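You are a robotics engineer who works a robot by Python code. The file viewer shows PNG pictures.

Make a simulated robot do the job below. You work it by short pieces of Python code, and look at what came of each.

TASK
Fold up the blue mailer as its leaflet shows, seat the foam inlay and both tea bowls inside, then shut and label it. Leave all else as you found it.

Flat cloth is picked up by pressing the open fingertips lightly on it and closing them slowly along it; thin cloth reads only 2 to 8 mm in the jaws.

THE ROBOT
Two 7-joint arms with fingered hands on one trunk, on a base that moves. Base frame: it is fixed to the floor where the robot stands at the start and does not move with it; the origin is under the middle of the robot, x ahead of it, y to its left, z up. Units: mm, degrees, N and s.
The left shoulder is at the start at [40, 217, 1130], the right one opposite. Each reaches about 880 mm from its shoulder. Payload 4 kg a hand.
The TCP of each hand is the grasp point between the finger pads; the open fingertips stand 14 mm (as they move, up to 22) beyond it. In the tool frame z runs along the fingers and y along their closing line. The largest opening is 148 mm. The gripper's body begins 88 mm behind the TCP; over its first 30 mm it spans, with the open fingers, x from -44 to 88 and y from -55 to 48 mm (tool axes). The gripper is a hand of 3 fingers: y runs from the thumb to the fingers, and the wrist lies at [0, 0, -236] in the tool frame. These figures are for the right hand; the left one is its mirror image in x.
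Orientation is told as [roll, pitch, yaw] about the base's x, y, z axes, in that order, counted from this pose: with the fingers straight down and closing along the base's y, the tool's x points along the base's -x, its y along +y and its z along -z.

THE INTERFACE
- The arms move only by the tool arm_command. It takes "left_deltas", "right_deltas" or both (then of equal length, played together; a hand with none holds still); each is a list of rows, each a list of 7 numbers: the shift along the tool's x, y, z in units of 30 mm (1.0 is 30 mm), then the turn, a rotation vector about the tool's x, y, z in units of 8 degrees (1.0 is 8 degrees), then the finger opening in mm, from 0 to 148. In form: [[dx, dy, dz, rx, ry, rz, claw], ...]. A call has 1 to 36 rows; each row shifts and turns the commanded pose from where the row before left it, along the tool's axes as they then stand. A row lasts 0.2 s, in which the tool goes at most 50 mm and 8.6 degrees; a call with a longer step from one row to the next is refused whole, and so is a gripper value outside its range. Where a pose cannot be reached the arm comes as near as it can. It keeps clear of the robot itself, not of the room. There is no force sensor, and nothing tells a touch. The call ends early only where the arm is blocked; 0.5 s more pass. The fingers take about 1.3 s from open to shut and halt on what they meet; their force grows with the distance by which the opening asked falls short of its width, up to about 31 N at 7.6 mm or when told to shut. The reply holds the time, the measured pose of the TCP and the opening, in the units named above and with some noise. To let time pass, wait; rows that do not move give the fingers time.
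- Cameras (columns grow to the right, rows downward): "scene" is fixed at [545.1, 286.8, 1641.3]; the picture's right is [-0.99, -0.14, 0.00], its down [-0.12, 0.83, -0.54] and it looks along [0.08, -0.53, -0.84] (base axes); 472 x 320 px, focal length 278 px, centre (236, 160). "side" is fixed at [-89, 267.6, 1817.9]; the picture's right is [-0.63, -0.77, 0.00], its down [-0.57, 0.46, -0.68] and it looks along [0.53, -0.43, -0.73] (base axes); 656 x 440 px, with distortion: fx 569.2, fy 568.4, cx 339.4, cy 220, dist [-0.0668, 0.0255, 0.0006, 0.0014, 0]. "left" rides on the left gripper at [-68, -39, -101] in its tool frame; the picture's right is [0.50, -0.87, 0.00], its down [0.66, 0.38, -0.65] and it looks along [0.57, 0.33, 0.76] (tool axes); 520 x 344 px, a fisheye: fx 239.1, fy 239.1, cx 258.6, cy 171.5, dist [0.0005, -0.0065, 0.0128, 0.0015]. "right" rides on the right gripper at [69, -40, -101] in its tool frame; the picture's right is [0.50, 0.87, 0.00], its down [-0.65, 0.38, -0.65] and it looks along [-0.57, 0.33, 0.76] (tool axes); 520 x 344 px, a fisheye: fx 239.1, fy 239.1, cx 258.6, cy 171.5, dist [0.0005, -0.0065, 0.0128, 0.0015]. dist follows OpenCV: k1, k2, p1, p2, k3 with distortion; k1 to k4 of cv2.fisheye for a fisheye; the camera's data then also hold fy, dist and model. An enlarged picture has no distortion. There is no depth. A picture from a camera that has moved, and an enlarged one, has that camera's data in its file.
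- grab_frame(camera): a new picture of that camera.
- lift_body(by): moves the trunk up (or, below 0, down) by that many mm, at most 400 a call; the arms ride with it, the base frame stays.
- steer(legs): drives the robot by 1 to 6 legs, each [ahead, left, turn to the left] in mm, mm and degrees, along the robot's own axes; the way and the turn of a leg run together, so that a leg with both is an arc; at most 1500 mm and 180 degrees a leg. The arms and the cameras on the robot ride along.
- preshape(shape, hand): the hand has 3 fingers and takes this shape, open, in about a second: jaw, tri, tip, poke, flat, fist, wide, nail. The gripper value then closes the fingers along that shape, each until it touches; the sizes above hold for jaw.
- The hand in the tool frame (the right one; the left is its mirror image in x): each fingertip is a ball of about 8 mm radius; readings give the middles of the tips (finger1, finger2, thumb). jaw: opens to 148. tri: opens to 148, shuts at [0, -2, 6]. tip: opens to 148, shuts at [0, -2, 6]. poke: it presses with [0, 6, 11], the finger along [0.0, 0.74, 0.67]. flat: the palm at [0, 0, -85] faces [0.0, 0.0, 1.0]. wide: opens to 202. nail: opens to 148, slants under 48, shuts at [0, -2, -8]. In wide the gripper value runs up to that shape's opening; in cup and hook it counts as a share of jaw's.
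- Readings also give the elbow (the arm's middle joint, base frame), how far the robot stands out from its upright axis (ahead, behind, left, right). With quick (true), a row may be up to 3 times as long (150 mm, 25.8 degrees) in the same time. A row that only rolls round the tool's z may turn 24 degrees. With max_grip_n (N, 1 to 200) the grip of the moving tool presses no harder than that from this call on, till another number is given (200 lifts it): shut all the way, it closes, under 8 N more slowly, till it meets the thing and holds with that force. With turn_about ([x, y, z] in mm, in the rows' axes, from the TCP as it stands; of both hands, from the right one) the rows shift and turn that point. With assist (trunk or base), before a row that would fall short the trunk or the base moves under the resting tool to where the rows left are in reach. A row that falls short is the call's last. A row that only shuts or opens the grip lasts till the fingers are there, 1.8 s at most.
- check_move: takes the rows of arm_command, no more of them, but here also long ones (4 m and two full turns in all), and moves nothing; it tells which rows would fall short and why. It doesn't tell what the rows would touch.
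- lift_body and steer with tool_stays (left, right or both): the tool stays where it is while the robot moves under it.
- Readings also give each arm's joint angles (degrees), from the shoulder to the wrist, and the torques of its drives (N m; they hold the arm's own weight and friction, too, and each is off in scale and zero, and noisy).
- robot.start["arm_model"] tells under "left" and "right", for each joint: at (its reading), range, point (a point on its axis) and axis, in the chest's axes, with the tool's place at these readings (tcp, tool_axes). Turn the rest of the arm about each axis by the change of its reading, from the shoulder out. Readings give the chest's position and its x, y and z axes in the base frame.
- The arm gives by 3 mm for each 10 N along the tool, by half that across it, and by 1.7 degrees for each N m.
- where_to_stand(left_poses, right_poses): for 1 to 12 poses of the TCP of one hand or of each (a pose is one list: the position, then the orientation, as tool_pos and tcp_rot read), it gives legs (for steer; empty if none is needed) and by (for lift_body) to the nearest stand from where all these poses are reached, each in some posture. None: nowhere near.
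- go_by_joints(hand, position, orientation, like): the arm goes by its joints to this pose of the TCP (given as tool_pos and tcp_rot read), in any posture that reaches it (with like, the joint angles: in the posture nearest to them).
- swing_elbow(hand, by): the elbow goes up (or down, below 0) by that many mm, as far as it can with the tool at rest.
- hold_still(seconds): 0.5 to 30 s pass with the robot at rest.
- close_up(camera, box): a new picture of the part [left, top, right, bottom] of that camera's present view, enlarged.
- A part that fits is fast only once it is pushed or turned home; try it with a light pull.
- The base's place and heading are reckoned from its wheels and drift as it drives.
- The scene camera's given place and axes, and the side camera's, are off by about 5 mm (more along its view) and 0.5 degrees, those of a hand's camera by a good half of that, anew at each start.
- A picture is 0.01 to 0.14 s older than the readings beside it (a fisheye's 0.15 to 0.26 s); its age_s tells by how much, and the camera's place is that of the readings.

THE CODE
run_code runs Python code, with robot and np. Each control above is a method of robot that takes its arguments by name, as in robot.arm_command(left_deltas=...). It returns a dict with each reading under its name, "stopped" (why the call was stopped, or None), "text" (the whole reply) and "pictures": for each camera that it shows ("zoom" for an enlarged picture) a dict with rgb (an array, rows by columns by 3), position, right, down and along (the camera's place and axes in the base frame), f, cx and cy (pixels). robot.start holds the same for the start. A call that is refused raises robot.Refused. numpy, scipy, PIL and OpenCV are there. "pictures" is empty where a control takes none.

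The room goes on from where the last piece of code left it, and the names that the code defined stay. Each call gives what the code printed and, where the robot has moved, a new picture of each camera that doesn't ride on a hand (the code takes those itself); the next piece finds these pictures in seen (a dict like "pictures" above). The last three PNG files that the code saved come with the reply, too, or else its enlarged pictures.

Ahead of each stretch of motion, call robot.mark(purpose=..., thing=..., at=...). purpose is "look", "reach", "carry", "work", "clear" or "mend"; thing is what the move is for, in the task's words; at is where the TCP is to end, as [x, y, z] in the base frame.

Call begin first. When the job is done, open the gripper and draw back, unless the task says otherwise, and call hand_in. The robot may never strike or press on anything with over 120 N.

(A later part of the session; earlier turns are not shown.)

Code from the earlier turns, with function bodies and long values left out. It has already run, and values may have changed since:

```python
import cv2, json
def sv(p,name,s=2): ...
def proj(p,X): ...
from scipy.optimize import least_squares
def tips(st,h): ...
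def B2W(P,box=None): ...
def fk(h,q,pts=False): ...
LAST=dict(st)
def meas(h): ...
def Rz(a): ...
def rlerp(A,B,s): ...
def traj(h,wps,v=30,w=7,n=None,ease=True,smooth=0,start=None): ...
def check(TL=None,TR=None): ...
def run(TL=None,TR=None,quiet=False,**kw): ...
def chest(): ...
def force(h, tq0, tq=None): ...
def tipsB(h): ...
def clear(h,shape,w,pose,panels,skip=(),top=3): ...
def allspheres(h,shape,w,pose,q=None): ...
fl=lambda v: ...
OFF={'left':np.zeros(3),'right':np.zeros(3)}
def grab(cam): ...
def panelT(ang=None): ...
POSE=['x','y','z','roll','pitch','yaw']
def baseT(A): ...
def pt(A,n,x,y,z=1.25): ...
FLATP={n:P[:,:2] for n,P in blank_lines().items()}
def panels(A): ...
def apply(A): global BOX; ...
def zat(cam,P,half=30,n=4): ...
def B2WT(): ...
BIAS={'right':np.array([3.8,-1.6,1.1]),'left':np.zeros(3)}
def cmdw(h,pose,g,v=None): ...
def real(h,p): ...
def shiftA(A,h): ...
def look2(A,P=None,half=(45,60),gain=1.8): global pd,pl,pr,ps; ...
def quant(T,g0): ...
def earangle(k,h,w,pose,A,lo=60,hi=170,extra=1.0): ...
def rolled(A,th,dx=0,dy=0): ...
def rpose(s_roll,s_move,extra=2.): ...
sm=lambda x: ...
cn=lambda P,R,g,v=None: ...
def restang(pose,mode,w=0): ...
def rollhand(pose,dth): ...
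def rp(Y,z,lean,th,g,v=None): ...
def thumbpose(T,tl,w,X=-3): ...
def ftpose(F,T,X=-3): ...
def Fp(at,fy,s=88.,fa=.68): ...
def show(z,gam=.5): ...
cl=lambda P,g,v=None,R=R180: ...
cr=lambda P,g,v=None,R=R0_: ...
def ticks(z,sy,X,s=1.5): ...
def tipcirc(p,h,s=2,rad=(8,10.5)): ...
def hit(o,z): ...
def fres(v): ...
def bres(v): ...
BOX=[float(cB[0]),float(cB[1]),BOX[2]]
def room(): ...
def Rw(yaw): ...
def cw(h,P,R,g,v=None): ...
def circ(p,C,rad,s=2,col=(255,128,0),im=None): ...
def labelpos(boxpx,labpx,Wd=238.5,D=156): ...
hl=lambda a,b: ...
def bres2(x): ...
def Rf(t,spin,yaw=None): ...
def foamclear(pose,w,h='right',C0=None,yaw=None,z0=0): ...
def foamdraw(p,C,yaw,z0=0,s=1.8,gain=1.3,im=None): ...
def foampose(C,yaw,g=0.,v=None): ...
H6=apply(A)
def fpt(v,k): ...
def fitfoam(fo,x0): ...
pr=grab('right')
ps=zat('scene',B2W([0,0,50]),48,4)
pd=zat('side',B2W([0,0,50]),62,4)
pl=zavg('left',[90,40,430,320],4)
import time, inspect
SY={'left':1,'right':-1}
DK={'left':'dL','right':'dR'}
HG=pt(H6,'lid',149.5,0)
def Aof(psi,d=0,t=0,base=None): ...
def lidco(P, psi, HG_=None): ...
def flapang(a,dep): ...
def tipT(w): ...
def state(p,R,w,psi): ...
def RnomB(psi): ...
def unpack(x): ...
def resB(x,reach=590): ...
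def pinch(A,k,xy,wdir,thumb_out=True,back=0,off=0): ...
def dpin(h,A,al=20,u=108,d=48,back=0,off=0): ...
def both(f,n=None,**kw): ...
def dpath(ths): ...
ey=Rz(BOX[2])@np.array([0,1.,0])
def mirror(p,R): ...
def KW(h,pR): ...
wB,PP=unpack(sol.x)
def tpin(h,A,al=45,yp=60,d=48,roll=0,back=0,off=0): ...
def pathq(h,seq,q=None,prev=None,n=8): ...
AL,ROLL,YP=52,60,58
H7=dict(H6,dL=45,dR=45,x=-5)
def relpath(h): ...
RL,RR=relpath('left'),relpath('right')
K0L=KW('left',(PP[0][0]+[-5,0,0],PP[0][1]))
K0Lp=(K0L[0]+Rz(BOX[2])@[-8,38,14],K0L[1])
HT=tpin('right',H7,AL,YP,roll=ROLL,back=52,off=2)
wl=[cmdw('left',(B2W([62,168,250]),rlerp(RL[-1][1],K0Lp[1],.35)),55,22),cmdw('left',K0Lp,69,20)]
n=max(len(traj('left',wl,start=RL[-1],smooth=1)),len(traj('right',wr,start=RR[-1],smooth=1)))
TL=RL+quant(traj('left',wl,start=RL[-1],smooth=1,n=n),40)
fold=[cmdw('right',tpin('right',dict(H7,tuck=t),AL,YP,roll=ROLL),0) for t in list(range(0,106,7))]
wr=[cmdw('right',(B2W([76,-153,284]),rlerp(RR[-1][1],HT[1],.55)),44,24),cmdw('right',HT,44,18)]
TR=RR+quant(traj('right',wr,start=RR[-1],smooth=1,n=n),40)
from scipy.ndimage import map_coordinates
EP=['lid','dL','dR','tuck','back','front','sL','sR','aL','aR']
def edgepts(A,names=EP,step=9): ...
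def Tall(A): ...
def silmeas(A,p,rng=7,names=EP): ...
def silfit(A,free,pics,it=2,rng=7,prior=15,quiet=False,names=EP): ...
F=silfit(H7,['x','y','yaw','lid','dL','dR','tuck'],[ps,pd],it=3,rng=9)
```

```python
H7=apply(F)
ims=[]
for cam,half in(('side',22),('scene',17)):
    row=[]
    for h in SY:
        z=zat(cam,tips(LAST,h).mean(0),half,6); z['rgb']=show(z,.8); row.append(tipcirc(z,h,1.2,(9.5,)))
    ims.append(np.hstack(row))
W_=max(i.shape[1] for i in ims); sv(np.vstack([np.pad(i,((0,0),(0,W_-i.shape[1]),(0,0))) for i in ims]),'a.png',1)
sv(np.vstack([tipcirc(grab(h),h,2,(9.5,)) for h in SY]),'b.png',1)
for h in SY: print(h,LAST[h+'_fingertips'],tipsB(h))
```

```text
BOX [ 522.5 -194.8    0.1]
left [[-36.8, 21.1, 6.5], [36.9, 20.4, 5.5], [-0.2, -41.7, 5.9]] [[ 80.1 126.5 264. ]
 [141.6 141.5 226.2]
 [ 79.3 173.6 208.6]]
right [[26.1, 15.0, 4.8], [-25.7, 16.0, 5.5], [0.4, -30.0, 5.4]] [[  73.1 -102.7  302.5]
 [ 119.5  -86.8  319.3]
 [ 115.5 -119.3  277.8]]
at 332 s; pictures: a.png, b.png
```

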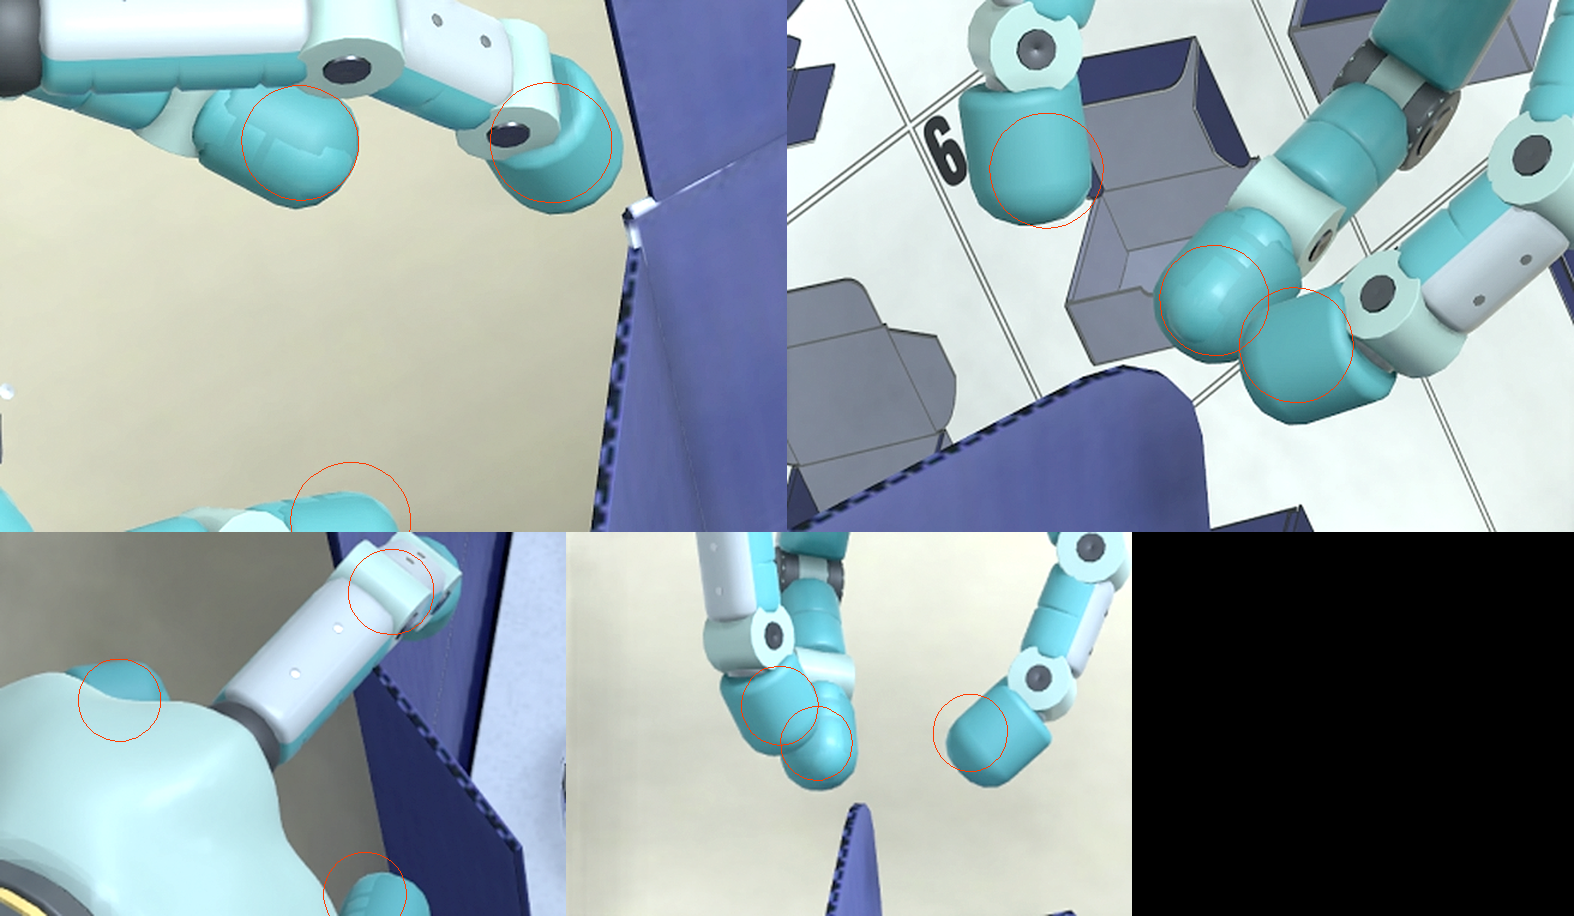

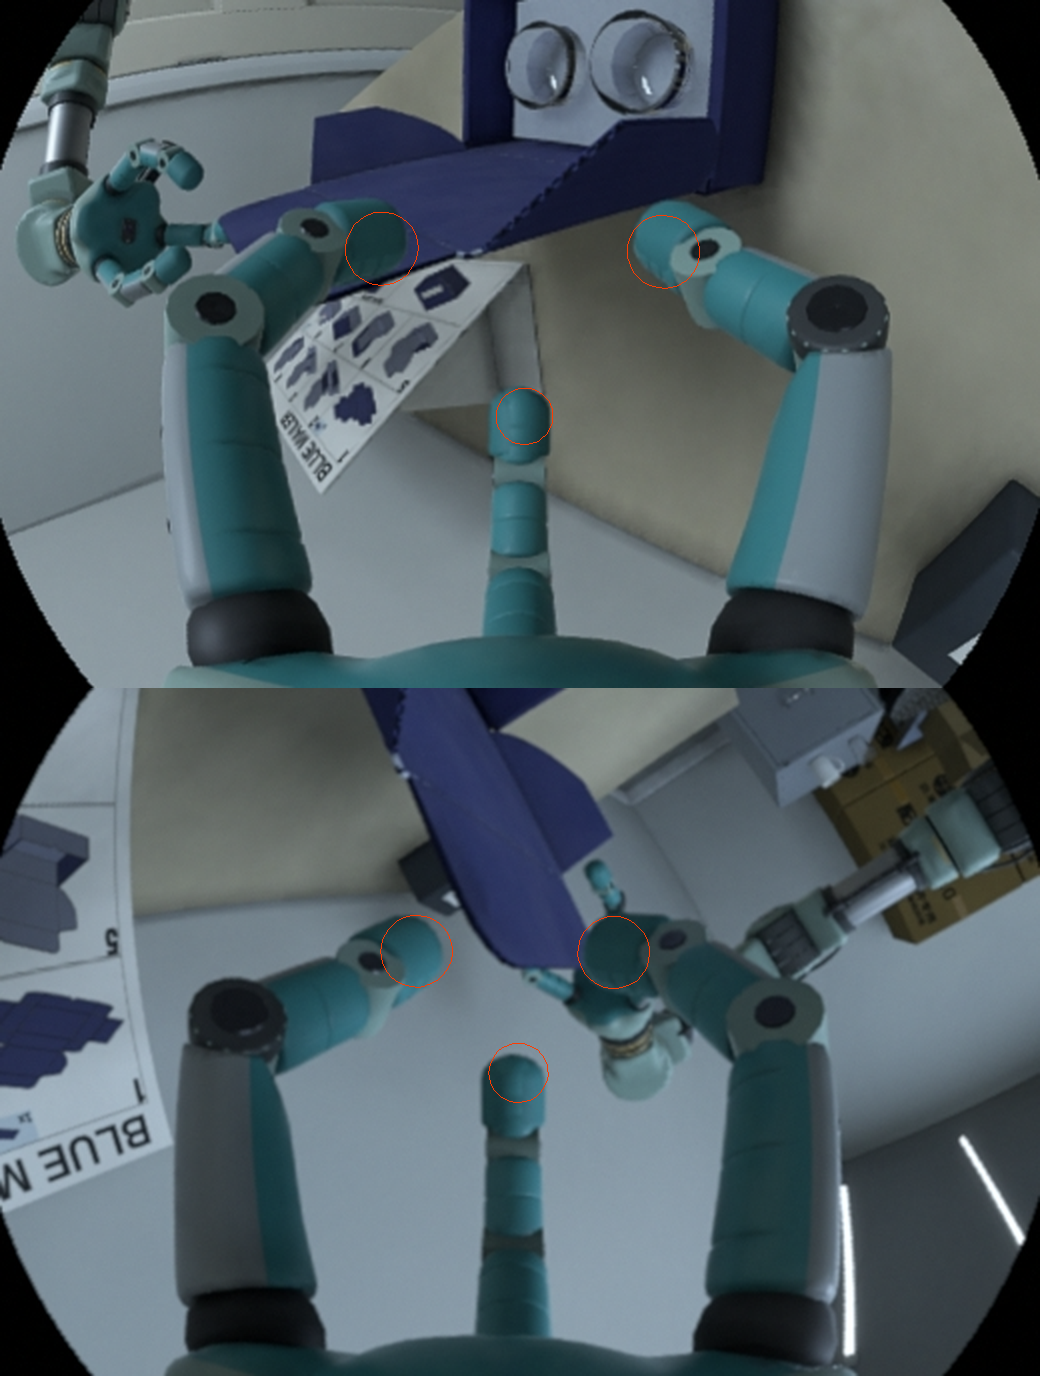

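```python
BIAS['right']=np.array([2.1,-2.2,0]); BIAS['left']=np.array([2.2,-1.2,.5]); OFF['right']=np.array([0,-.2,-.3]); OFF['left']=np.array([.4,.3,.2])
H7['tuck']=0
TR=traj('right',[cmdw('right',tpin('right',H7,AL,YP,roll=ROLL,back=36,off=-3),44,12),cmdw('right',tpin('right',H7,AL,YP,roll=ROLL,back=0,off=-.5),44,13)],smooth=.6)
print([clear('right','jaw',t[2],(real('right',t[0]),t[1]),panels(H7),top=1)[0] for t in TR])
robot.mark(purpose='reach',thing='tuck flap of the mailer lid',at=fl(TR[-1][0]))
r=run(None,TR,quiet=True)
r=run(None,[TR[-1][:2]+(0,)],max_grip_n=12)
print(LAST['right_fingertips'],tipsB('right'))
look2(H7,P=[60,0,150],half=(60,90)); F=silfit(H7,['x','y','yaw','lid','dL','dR','tuck'],[ps,pd],it=2,rng=9)
```

```text
[(9.8, 'Tt', 'tuck'), (9.2, 'Tt', 'tuck'), (10.6, 'Tt', 'tuck'), (10.3, 'Tt', 'tuck'), (9.6, 'Tt', 'tuck'), (9.0, 'Tt', 'tuck'), (8.8, 'Tt', 'tuck')]
left box [101.7 151.8 236.3] err [ 0.6 -0.5 -0.3] [ 0.3 -0.2  0.1] w 68.1 q [ 94.  34. -86.  68. -70.  97. 118.] tq [20.19, -0.59, 6.73, -0.18, 0.71, 0.35, 0.02]
right box [106.7 -65.1 272.5] err [ 1.4 -0.3 -1. ] [ 0.2  0.2 -0.3] w 2.5 q [101.  42. -92.  76. -62.  84.  67.] tq [18.26, -0.83, 6.6, 0.29, 0.59, 0.1, 0.01]
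t 335.9 stopped None
[[10.1, 5.9, 7.2], [-7.1, 4.0, 6.6], [0.4, -10.4, 5.9]] [[ 94.7 -59.3 269.2]
 [111.  -55.6 273.6]
 [110.6 -66.1 261.2]]
{'x': 0.2, 'y': 0.3, 'yaw': 0.2, 'lid': 0.8, 'dL': 45.8, 'dR': 48.2, 'tuck': -0.4} n [113, 126] med 0.16
at 336 s; pictures: scene, side, a.png, b.png, c.png
```

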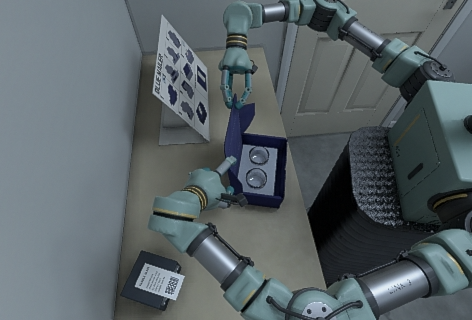

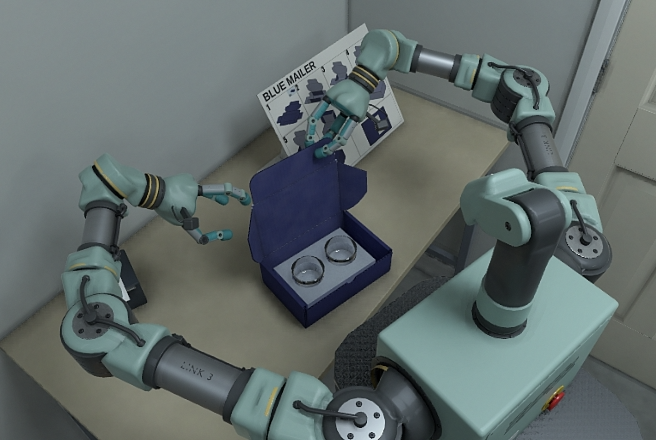

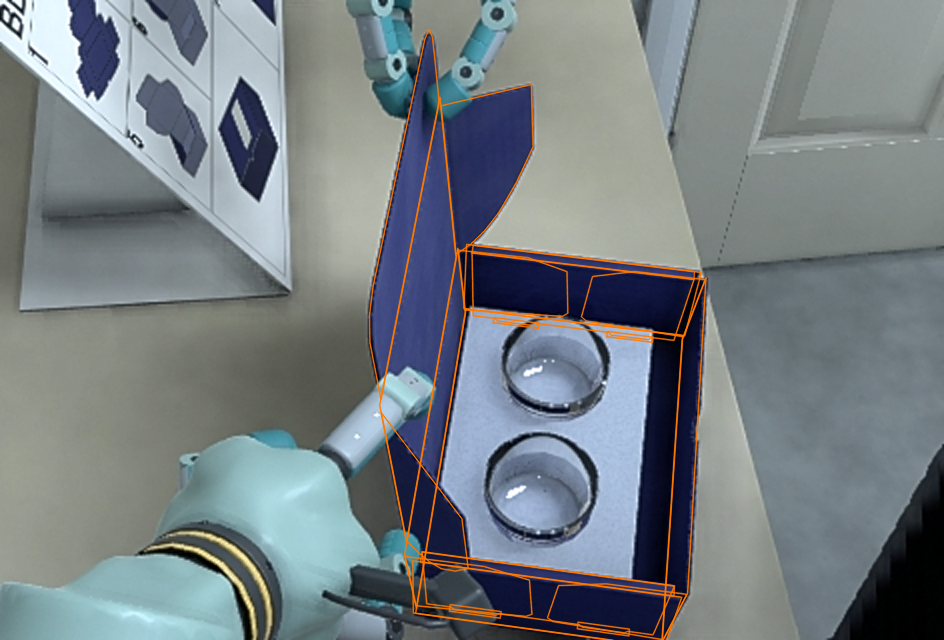

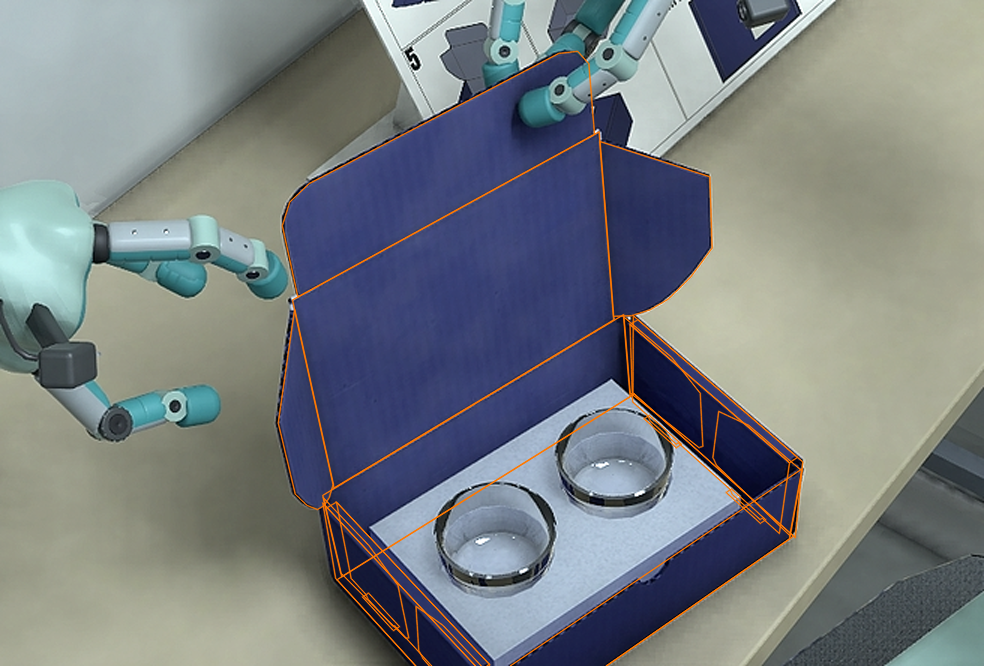

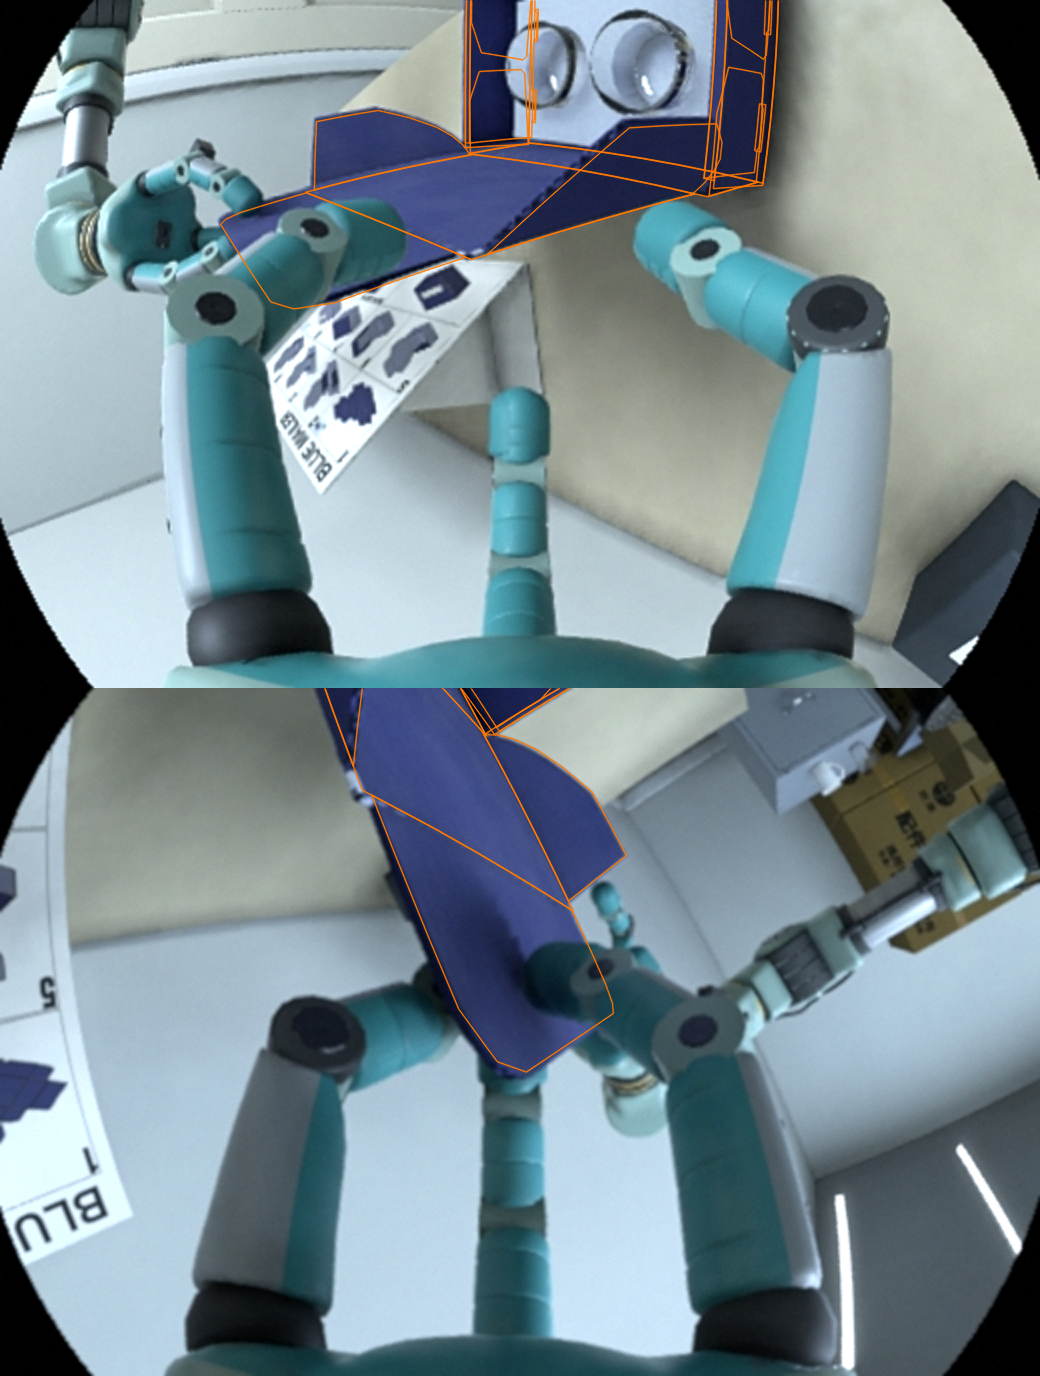

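```python
tqR=list(LAST['right_joint torques'])
tp=lambda t,g=0,b=0,off=-.5: cmdw('right',tpin('right',dict(H7,tuck=t),AL,YP,roll=ROLL,back=b,off=off),g)
TR=[tp(t) for t in(2,6,12,19,26,33,40,47,53,56)]
robot.mark(purpose='work',thing='tuck flap of the mailer lid',at=fl(tp(106)[0]))
r=run(None,TR,max_grip_n=18); print(force('right',tqR),LAST['right_fingertips'])
look2(dict(H7,tuck=56),P=[60,0,150],half=(60,90)); F=silfit(dict(H7,tuck=54),['x','y','yaw','lid','dL','dR','tuck'],[ps,pd],it=3,rng=12)
```

```text
left box [101.5 150.9 236. ] err [ 0.4 -1.4 -0.6] [ 0.3 -0.3  0.1] w 68.1 q [ 94.  34. -86.  67. -70.  97. 118.] tq [20.43, -0.15, 6.75, 0.25, 0.74, 0.28, 0.03]
right box [ 57.7 -66.3 264.7] err [-1.9 -1.6  7.8] [ 0.3 -0.5  0.1] w 2.8 q [ 96.  64. -93. 122. -91.  27.  82.] tq [7.25, -0.62, 1.82, -0.36, -0.08, 1.36, -0.08]
t 338.5 stopped None
[-10.3  -6.9  12.9] [[6.1, 5.0, 5.3], [-7.5, 1.8, 3.9], [-0.5, -6.5, 4.8]]
{'x': 0.8, 'y': -0.1, 'yaw': -0.2, 'lid': 5.6, 'dL': 46.3, 'dR': 48.2, 'tuck': 33.8} n [117, 136] med 0.24
at 339 s; pictures: scene, side, a.png, b.png, c.png
```

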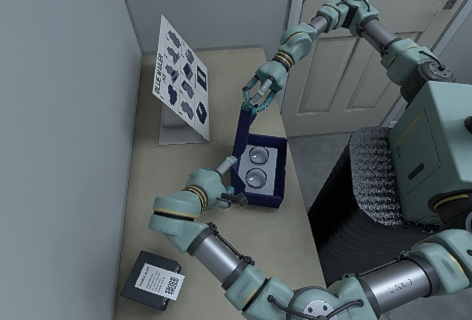

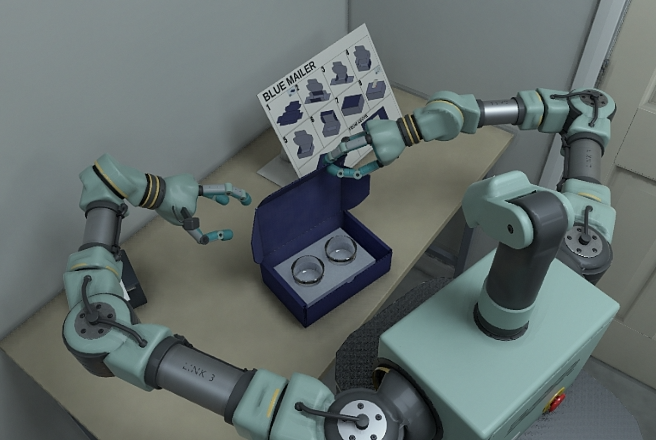

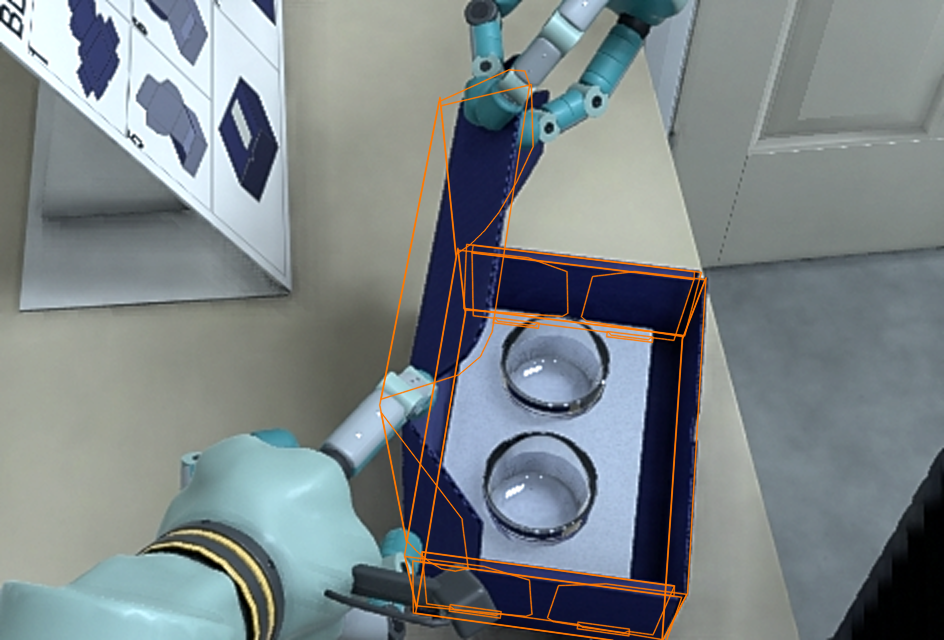

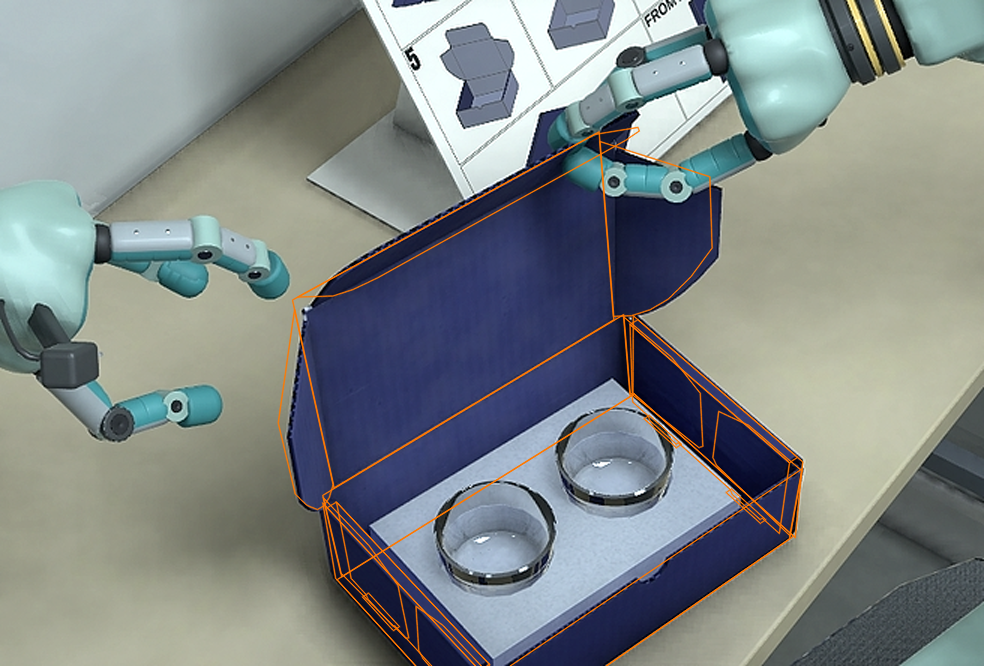

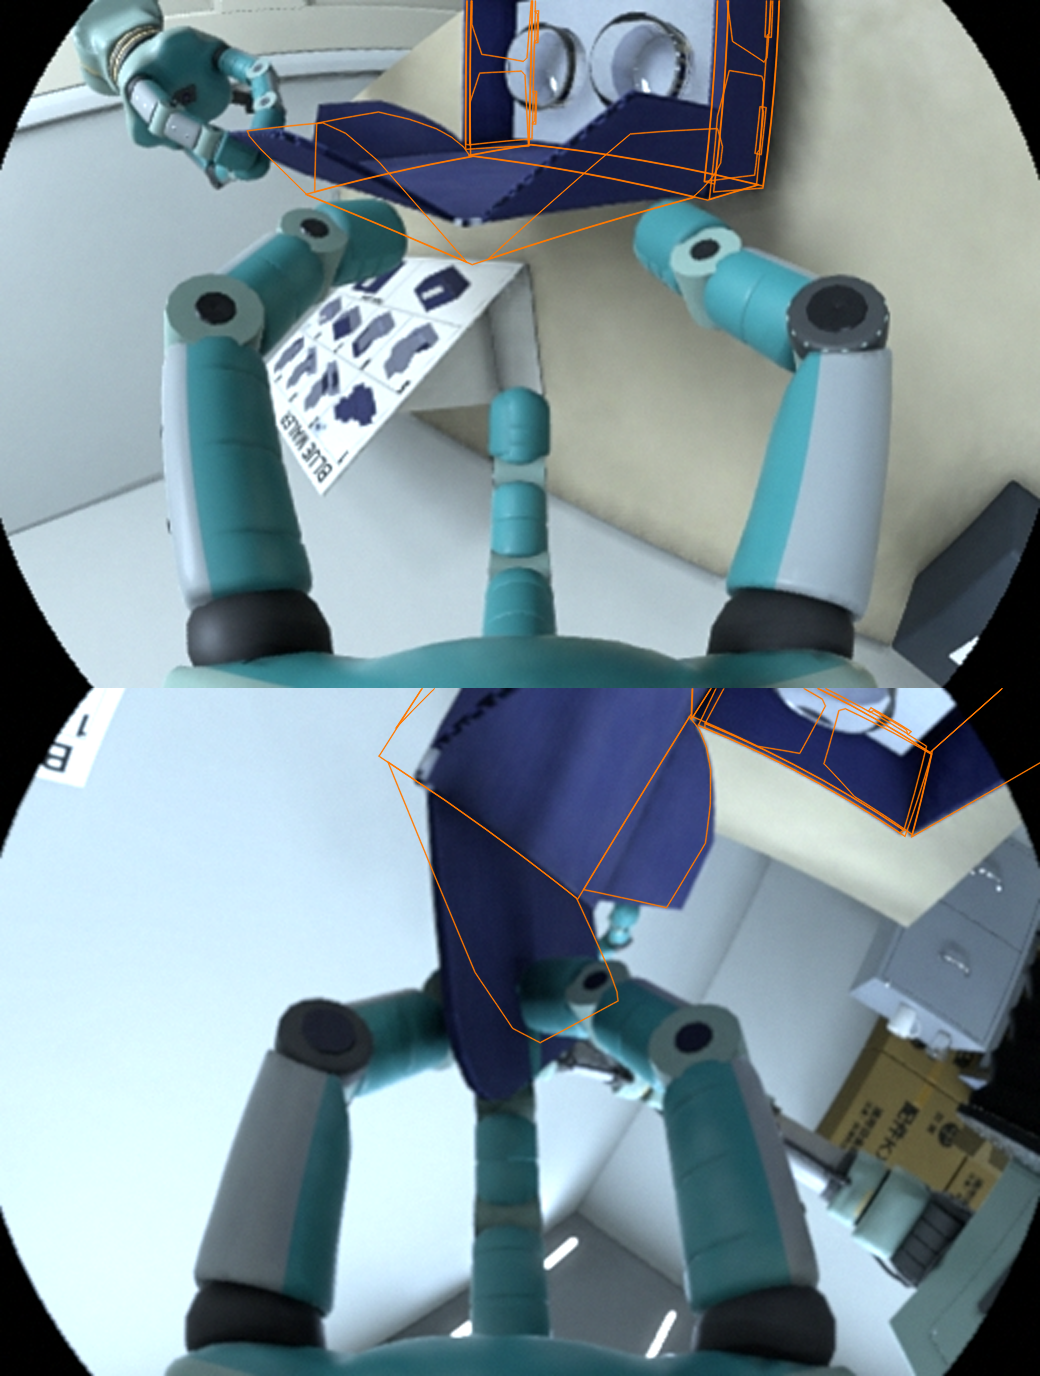

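```python
TR=[tp(t) for t in(60,66,73,80,87,94,100,105,108)]
print(check(None,TR))
r=run(None,TR); print(LAST['right_fingertips'])
look2(dict(H7,tuck=100),P=[60,0,150],half=(60,90)); F=silfit(dict(H7,tuck=98),['x','y','yaw','lid','dL','dR','tuck'],[ps,pd],it=3,rng=12)
```

```text
every row is in reach
right fingertips at the last pose, as now bent (base frame): [[573.0, -254.0, 1007.0], [568.0, -254.0, 1020.0], [577.0, -260.0, 1020.0]]
left box [102.  151.5 236.5] err [ 0.9 -0.8 -0.1] [ 0.3 -0.3  0.1] w 68.1 q [ 94.  34. -86.  67. -70.  97. 118.] tq [20.12, -0.53, 6.65, -0.43, 0.69, 0.37, 0.01]
right box [ 44.3 -64.  215.3] err [-2.7  0.7  2. ] [ 0.2 -0.2  0.2] w 2.2 q [  31.   58.  -45.  124. -165.   -1.   98.] tq [9.17, 9.04, 5.21, 2.17, -0.08, 0.4, -0.05]
t 340.9 stopped None
[[7.9, 4.1, 5.4], [-5.5, 1.7, 4.2], [-0.5, -6.5, 4.8]]
{'x': 1.0, 'y': 0.1, 'yaw': -0.1, 'lid': 2.1, 'dL': 45.7, 'dR': 47.0, 'tuck': 80.5} n [118, 135] med 0.21
at 341 s; pictures: scene, side, a.png, b.png, c.png
```

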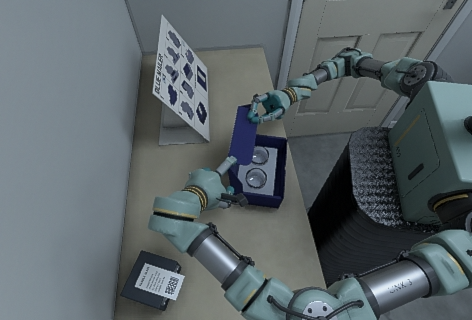

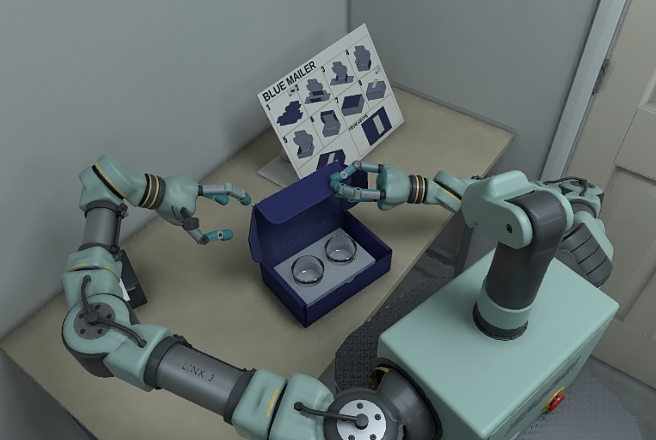

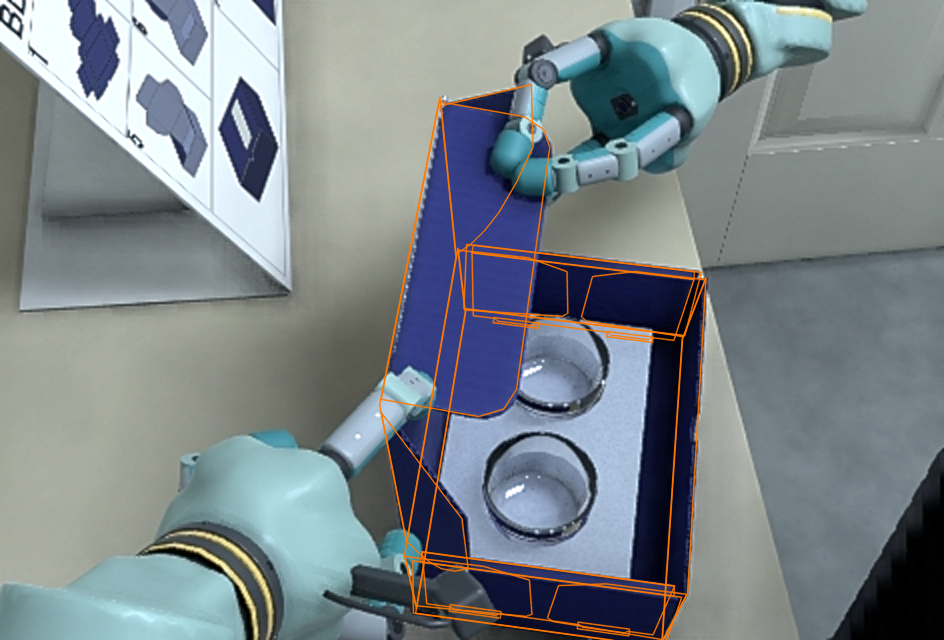

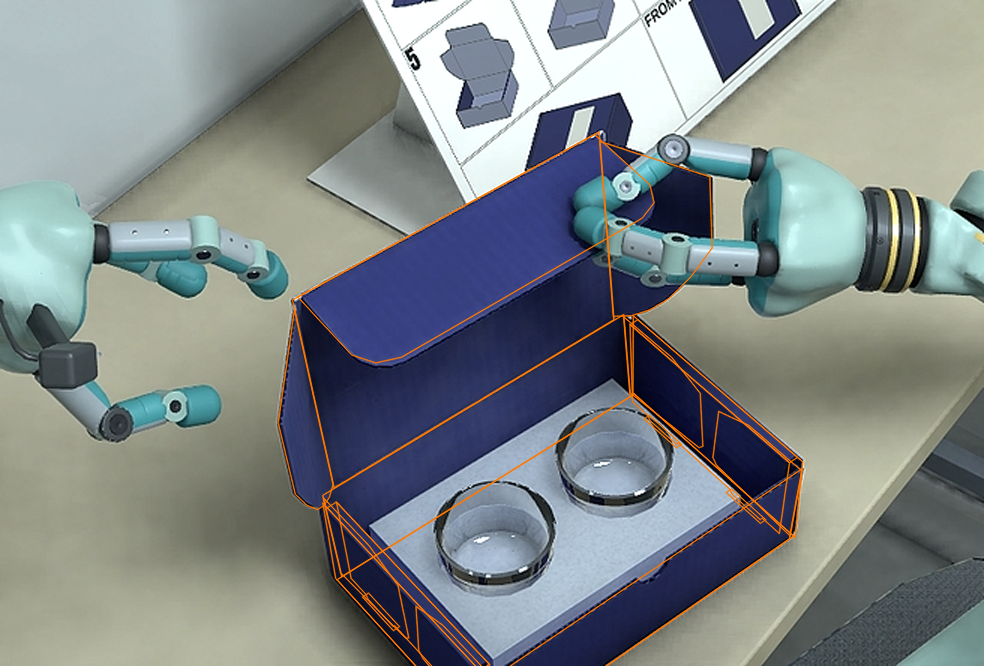

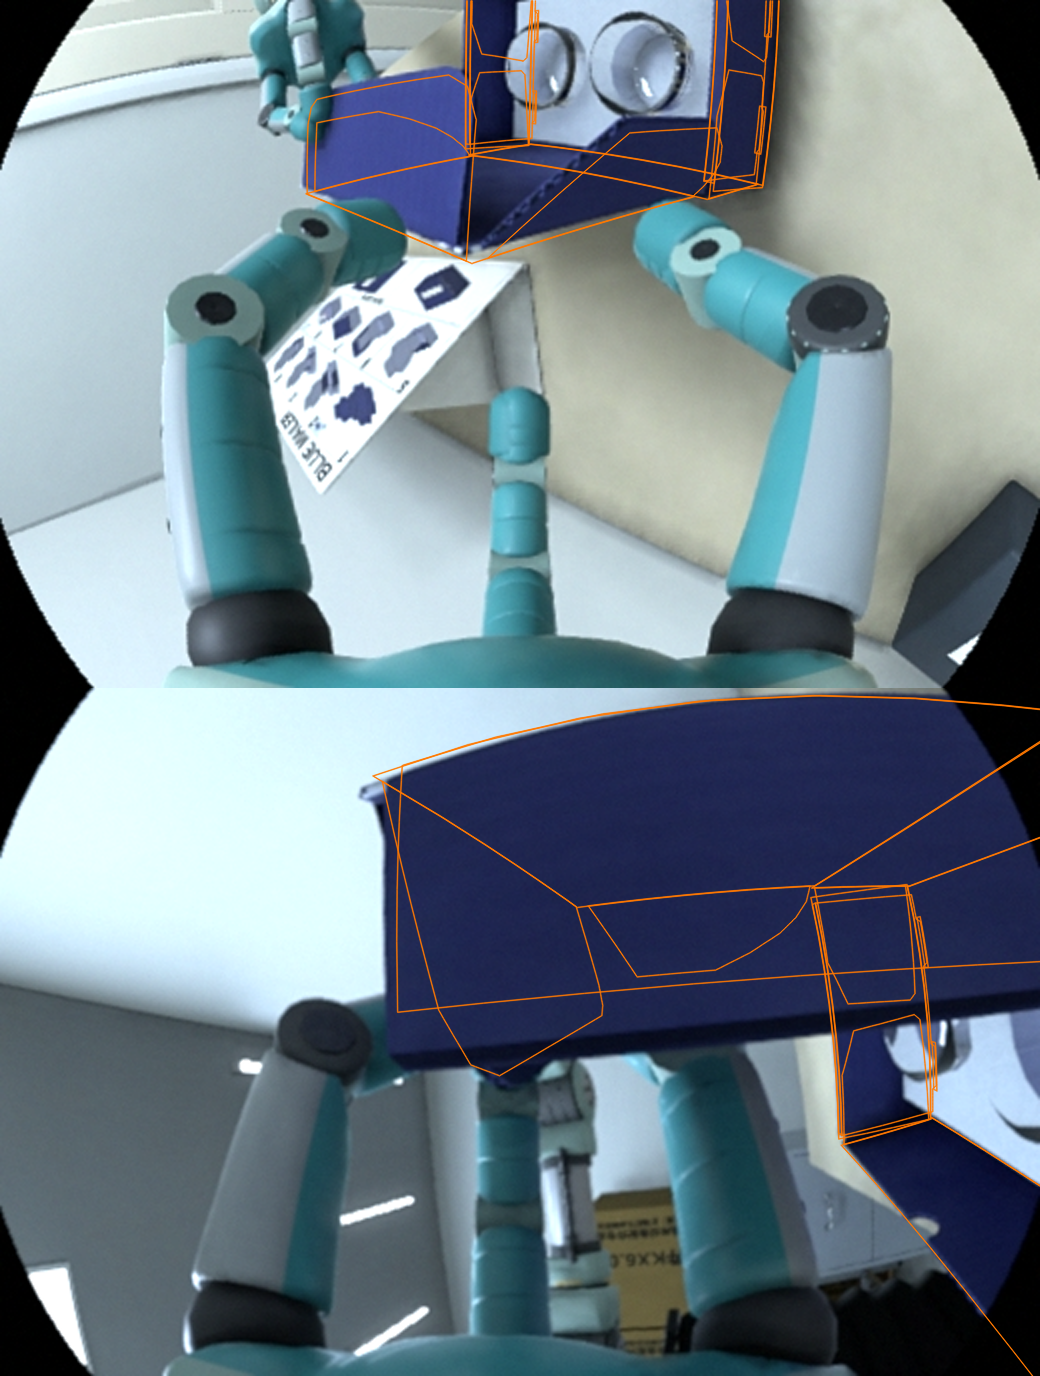

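```python
def gJ(h,q):
    c,C=chest(); p,R,P,A=fk(h,np.array(q,float),True); P=P@C.T; A=A@C.T; p=C@p
    def J(X,n): 
        M=np.cross(A,X-P)/1000; M[n:]=0; return M
    return np.c_[J(P[3],3)[:,2],J(P[5],5)[:,2],J(p,7)[:,2]],J(p,7)
FREE={'right':[([121,53,-111,88,-89,103,1],[15.2,-4.45,6.45,-1.1,.19,.06,0]),([112,41,-109,74,-85,102,0],[18.37,-2.68,6.24,-1.3,.21,.26,-.06]),([104,45,-93,73,-62,91,63],[17.8,-.74,6.49,-.07,.63,.12,.01]),([101,42,-92,76,-62,84,67],[18.26,-.83,6.6,.29,.59,.1,.01])],
 'left':[([121,76,-126,129,-118,97,80],[8.62,-7.06,6.55,-.32,0,.11,.01]),([107,29,-99,74,-89,100,14],[19.99,-.74,6.8,-1.6,.31,.16,-.03]),([94,34,-86,68,-70,97,118],[20.1,-.55,6.68,-.2,.7,.32,0]),([103,29,-98,79,-90,94,20],[19.9,-.15,6.98,-1.23,.25,.13,.01])]}
WT=1/np.array([.5,.5,.3,.3,.06,.06,.06]); GP={}
for h in SY:
    M=np.vstack([np.c_[gJ(h,q)[0],np.eye(7)]*WT[:,None] for q,t in FREE[h]]+[np.c_[np.zeros((7,3)),np.diag(WT)*.7]]); b=np.r_[np.concatenate([np.array(t)*WT for q,t in FREE[h]]),np.zeros(7)]
    GP[h]=np.linalg.lstsq(M,b,rcond=None)[0]; print(h,GP[h].round(2),np.abs(M@GP[h]-b).max())
def fext(h,q=None,tq=None):
    q=LAST[h+'_joint angles'] if q is None else q; tq=LAST[h+'_joint torques'] if tq is None else tq
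    G,J=gJ(h,q); d=np.array(tq)-G@GP[h][:3]-GP[h][3:]; return -np.linalg.lstsq(J*WT[:,None],d*WT,rcond=None)[0]
print('tuck 34',fext('right',[96,64,-93,122,-91,27,82],[7.25,-0.62,1.82,-0.36,-0.08,1.36,-0.08]))
print('tuck 100',fext('right'))
print('dust 59',fext('left',[108,30,-99,106,-110,87,110],[16.14,-2.81,7.61,-1.06,0.13,-0.72,-0.04]),fext('right',[116,46,-110,110,-103,81,100],[15.92,-4.43,7.52,-0.43,0.21,-0.61,-0.06]))
print('dust 100',fext('left',[110,16,-100,102,-119,101,153],[17.24,-1.09,6.55,-2.3,-0.19,-0.24,-0.03]),fext('right',[117,33,-111,111,-113,92,150],[15.61,-1.79,6.44,-1.66,-0.07,-0.39,-0.04]))
print('free left',fext('left'))
```

```text
left [30.2 15.9  4.  -0.4  0.2  0.1 -0.1  0.   0.1 -0. ] 1.6074144215993038
right [27.6 15.3  4.   0.3  0.6 -0.2  0.6 -0.1  0.1 -0. ] 1.4003225898386202
tuck 34 [-1.2 -0.2 11.3]
tuck 100 [-2.6  0.2  3.2]
dust 59 [-0.4  4.9  2.5] [-0.  -3.8 -0.7]
dust 100 [-0.5  1.8  2.1] [-0.2 -2.6  1.3]
free left [ 0.4 -0.2  0.2]
at 341 s; pictures: none, as the robot has not moved
```

```python
RB=9.75
def simB(poses,w,par,sub=60,verbose=False):
    # left half of the symmetric problem, vectorised over parameter sets; poses: list of (p,R) in the box frame
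    n=len(par['k']); k=par['k']; mu=par['mu']; err=par['err']
    x=np.zeros(n); psi=np.full(n,np.radians(94.8)); td=np.radians(par['rd']).copy(); tt=np.radians(par['rt']).copy(); rd=td.copy(); rt=tt.copy()
    Ft=np.zeros((3,n,3)); fb=np.zeros(n); fw=np.zeros(n); dh=np.zeros((n,3)); TT=tipT(w); log=[]; Y=np.array([0,1.,0]); prev=None; inside=np.zeros(n,bool); jam=np.zeros(n); KN=6.; KT=3.
    for i in range(len(poses)):
        a=poses[max(i-1,0)]; b=poses[i]; Ca=a[0]+TT@a[1].T; Cb=b[0]+TT@b[1].T
        for s in range(sub):
            f=min(1,(s+1)/(sub*.8)); C=(Ca*(1-f)+Cb*f)[:,None,:]+err[None]+dh[None]
            z0=np.zeros(n); U_=np.c_[-np.cos(psi),z0,np.sin(psi)]; D_=np.c_[-np.sin(psi),z0,-np.cos(psi)]; H=np.c_[HG[0]+x,z0,z0+HG[2]]
            c,s_=np.cos(td)[:,None],np.sin(td)[:,None]; ed=Y*c+D_*s_; nd=Y*s_-D_*c
            c,s_=np.cos(tt)[:,None],np.sin(tt)[:,None]; et=U_*c+D_*s_; nt=U_*s_-D_*c
            O=[H+Y*106.5,H,H+U_*148.5]; E1=[ed,np.tile(Y,(n,1)),et]; E2=[U_,U_,np.tile(Y,(n,1))]; NN=[nd,-D_,nt]
            Qx=np.zeros(n); Qp=np.zeros(n); Qd=np.zeros(n); Qt=np.zeros(n); Fz=np.zeros(n); Fh=np.zeros((n,3)); loc=[]; Ns=[]
            for j in range(3):
                v=C[j]-O[j]; l=np.c_[(v*E1[j]).sum(1),(v*E2[j]).sum(1),(v*NN[j]).sum(1)]; loc.append(l)
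                on=[(l[:,0]>0)&(l[:,0]<66)&(l[:,1]<143.5-22*l[:,0]/64),(l[:,0]<108)&(l[:,1]<150),(l[:,0]>0)&(l[:,0]<68)&(l[:,1]<104)][j]
                N=np.where(on&(l[:,2]>-5),np.clip(RB-l[:,2],0,None),0)*KN; Ns.append(N)
                if prev is not None: Ft[j][:,:2]+=KT*(l[:,:2]-prev[j][:,:2])
                m=np.linalg.norm(Ft[j][:,:2],axis=1); Ft[j]*=np.minimum(1,mu*N/np.maximum(m,1e-9))[:,None]
                Fv=-N[:,None]*NN[j]+Ft[j][:,:1]*E1[j]+Ft[j][:,1:2]*E2[j]; r_=C[j]-RB*.87*NN[j]-H
                Qx+=Fv[:,0]; Fz+=Fv[:,2]; Qp+=r_[:,2]*Fv[:,0]-r_[:,0]*Fv[:,2]; Fh-=Fv
                if j==0: Qd+=N*l[:,0]
                if j==2: Qt+=N*l[:,0]
            prev=loc
            rd=np.maximum(rd,.78*(td-np.radians(42))); rt=np.maximum(rt,.78*(tt-np.radians(42))); th=np.degrees(np.radians(95.4)-psi)
            Qd-=k*138/206*np.degrees(td-rd); Qt-=.5*k*np.degrees(tt-rt)
            Qp+=.5*(np.minimum(th*k*par['ku'],np.maximum(k*52,k*par['pk']-np.abs(th-30)*k*.8))-23*np.cos(psi))
            ent=(psi<np.radians(66))&~inside; jam=np.where(ent,np.degrees(td),jam); inside|=ent
            dw=np.clip((66-np.degrees(psi))/22,0,1)*44+20; Nw=np.where(inside,np.clip(np.arccos(2.5/dw)-td,0,None)*dw*KN,0); Qd+=Nw*dw; Qp+=.3*Nw*dw*1.5
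            lim=.3*np.maximum(1.85-Fz,0); ex=Qx-np.clip(Qx,-lim,lim)
            x+=ex/(KN*3)*.5; psi+=Qp/(KN*3*130**2)*.6; td+=Qd/(KN*60**2)*.6; tt+=Qt/(KN*55**2)*.6; dh+=(Fh/2.2-dh)*.1
        log.append(np.c_[x,np.degrees(psi),np.degrees(td),np.degrees(tt),loc[0][:,0],loc[0][:,1],loc[2][:,0],loc[2][:,1],Ns[0],Ns[1],Ns[2]])
    return np.array(log),jam
def dense(PP,m=4):
    out=[PP[0]]
    for a,b in zip(PP[:-1],PP[1:]): out+=[(a[0]*(1-f)+b[0]*f,rlerp(a[1],b[1],f)) for f in np.linspace(1/m,1,m)]
    return out
rs=np.random.RandomState(1); n_=40
par=dict(k=np.r_[4.5,rs.uniform(1.4,6,n_-1)],mu=np.r_[1,rs.uniform(.7,1.2,n_-1)],err=np.vstack([np.zeros(3),rs.uniform(-2,2,(n_-1,3))]),rd=np.full(n_,47.),rt=np.full(n_,45.),ku=np.r_[2,rs.uniform(1,3,n_-1)],pk=np.r_[68,rs.uniform(50,80,n_-1)])
def showsim(PP,w,m=4):
    L,jam=simB(dense(PP,m),w,par); np.set_printoptions(linewidth=200,suppress=True,precision=1)
    print('    x  psi   td   tt    d   ud   dt   yt  Nd Nl Nt')
    for i in range(0,len(L),m): print(L[i,0].round(1),' psi',L[i,:,1].min().round(),'td',L[i,:,2].min().round(),'tt',L[i,:,3].min().round(),'d',L[i,:,4].min().round(),'dt',L[i,:,6].min().round(),'x',L[i,:,0].min().round(),L[i,:,0].max().round())
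    print('td at entry',jam.min().round(),np.median(jam).round()); return L
t0=time.time(); L=showsim(PP,wB); print(time.time()-t0)
```

```text
x  psi   td   tt    d   ud   dt   yt  Nd Nl Nt
[  0.   94.8  47.   45.   30.2 119.7  29.5  91.3   0.    0.    0. ]  psi 94.0 td 47.0 tt 45.0 d 28.0 dt 27.0 x -0.0 0.0
[  0.   92.   47.   54.1  30.4 118.4  28.8  87.9   0.    0.    0.8]  psi 91.0 td 47.0 tt 53.0 d 29.0 dt 26.0 x -0.0 0.0
[  0.   88.2  48.7  64.9  30.1 115.7  27.5  82.4   0.6   0.    1.9]  psi 87.0 td 47.0 tt 63.0 d 28.0 dt 25.0 x -0.0 0.0
[  0.   83.6  60.2  74.3  28.  113.   26.4  75.8   2.2   0.    2.9]  psi 82.0 td 57.0 tt 71.0 d 25.0 dt 23.0 x -0.0 0.0
[  0.   78.8  75.1  82.7  26.4 110.3  27.   68.3   4.2   0.    3.5]  psi 77.0 td 71.0 tt 78.0 d 24.0 dt 23.0 x -0.0 0.0
[  0.   73.5  87.8  89.6  25.8 107.6  28.6  62.2   5.5   0.    3.8]  psi 71.0 td 83.0 tt 85.0 d 23.0 dt 24.0 x -0.0 0.0
[  0.   64.7  89.6  91.4  26.2 107.   29.2  61.3   4.9   0.    3.4]  psi 62.0 td 85.0 tt 87.0 d 24.0 dt 25.0 x -0.0 1.0
[  0.3  55.   89.4  91.7  26.5 107.3  29.2  61.    4.8   0.    3.4]  psi 52.0 td 87.0 tt 86.0 d 24.0 dt 25.0 x -2.0 2.0
[  1.1  45.1  87.7  92.2  26.7 107.8  29.1  61.1   4.5   0.    3.4]  psi 42.0 td 87.0 tt 86.0 d 24.0 dt 25.0 x -2.0 3.0
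[  1.8  35.6  87.7  93.   26.1 108.5  30.3  60.5   2.9   0.    3.4]  psi 33.0 td 87.0 tt 87.0 d 23.0 dt 26.0 x -2.0 4.0
[  3.5  27.5  87.6  94.5  25.7 108.7  33.5  60.1   2.2   0.    3.1]  psi 25.0 td 87.0 tt 89.0 d 23.0 dt 30.0 x -2.0 6.0
[  4.5  20.5  87.5  93.9  24.5 110.3  35.9  60.    0.6   0.    2.7]  psi 18.0 td 87.0 tt 86.0 d 20.0 dt 30.0 x -1.0 9.0
td at entry 85.0 91.0
1.9702303409576416
at 341 s; pictures: none, as the robot has not moved
```

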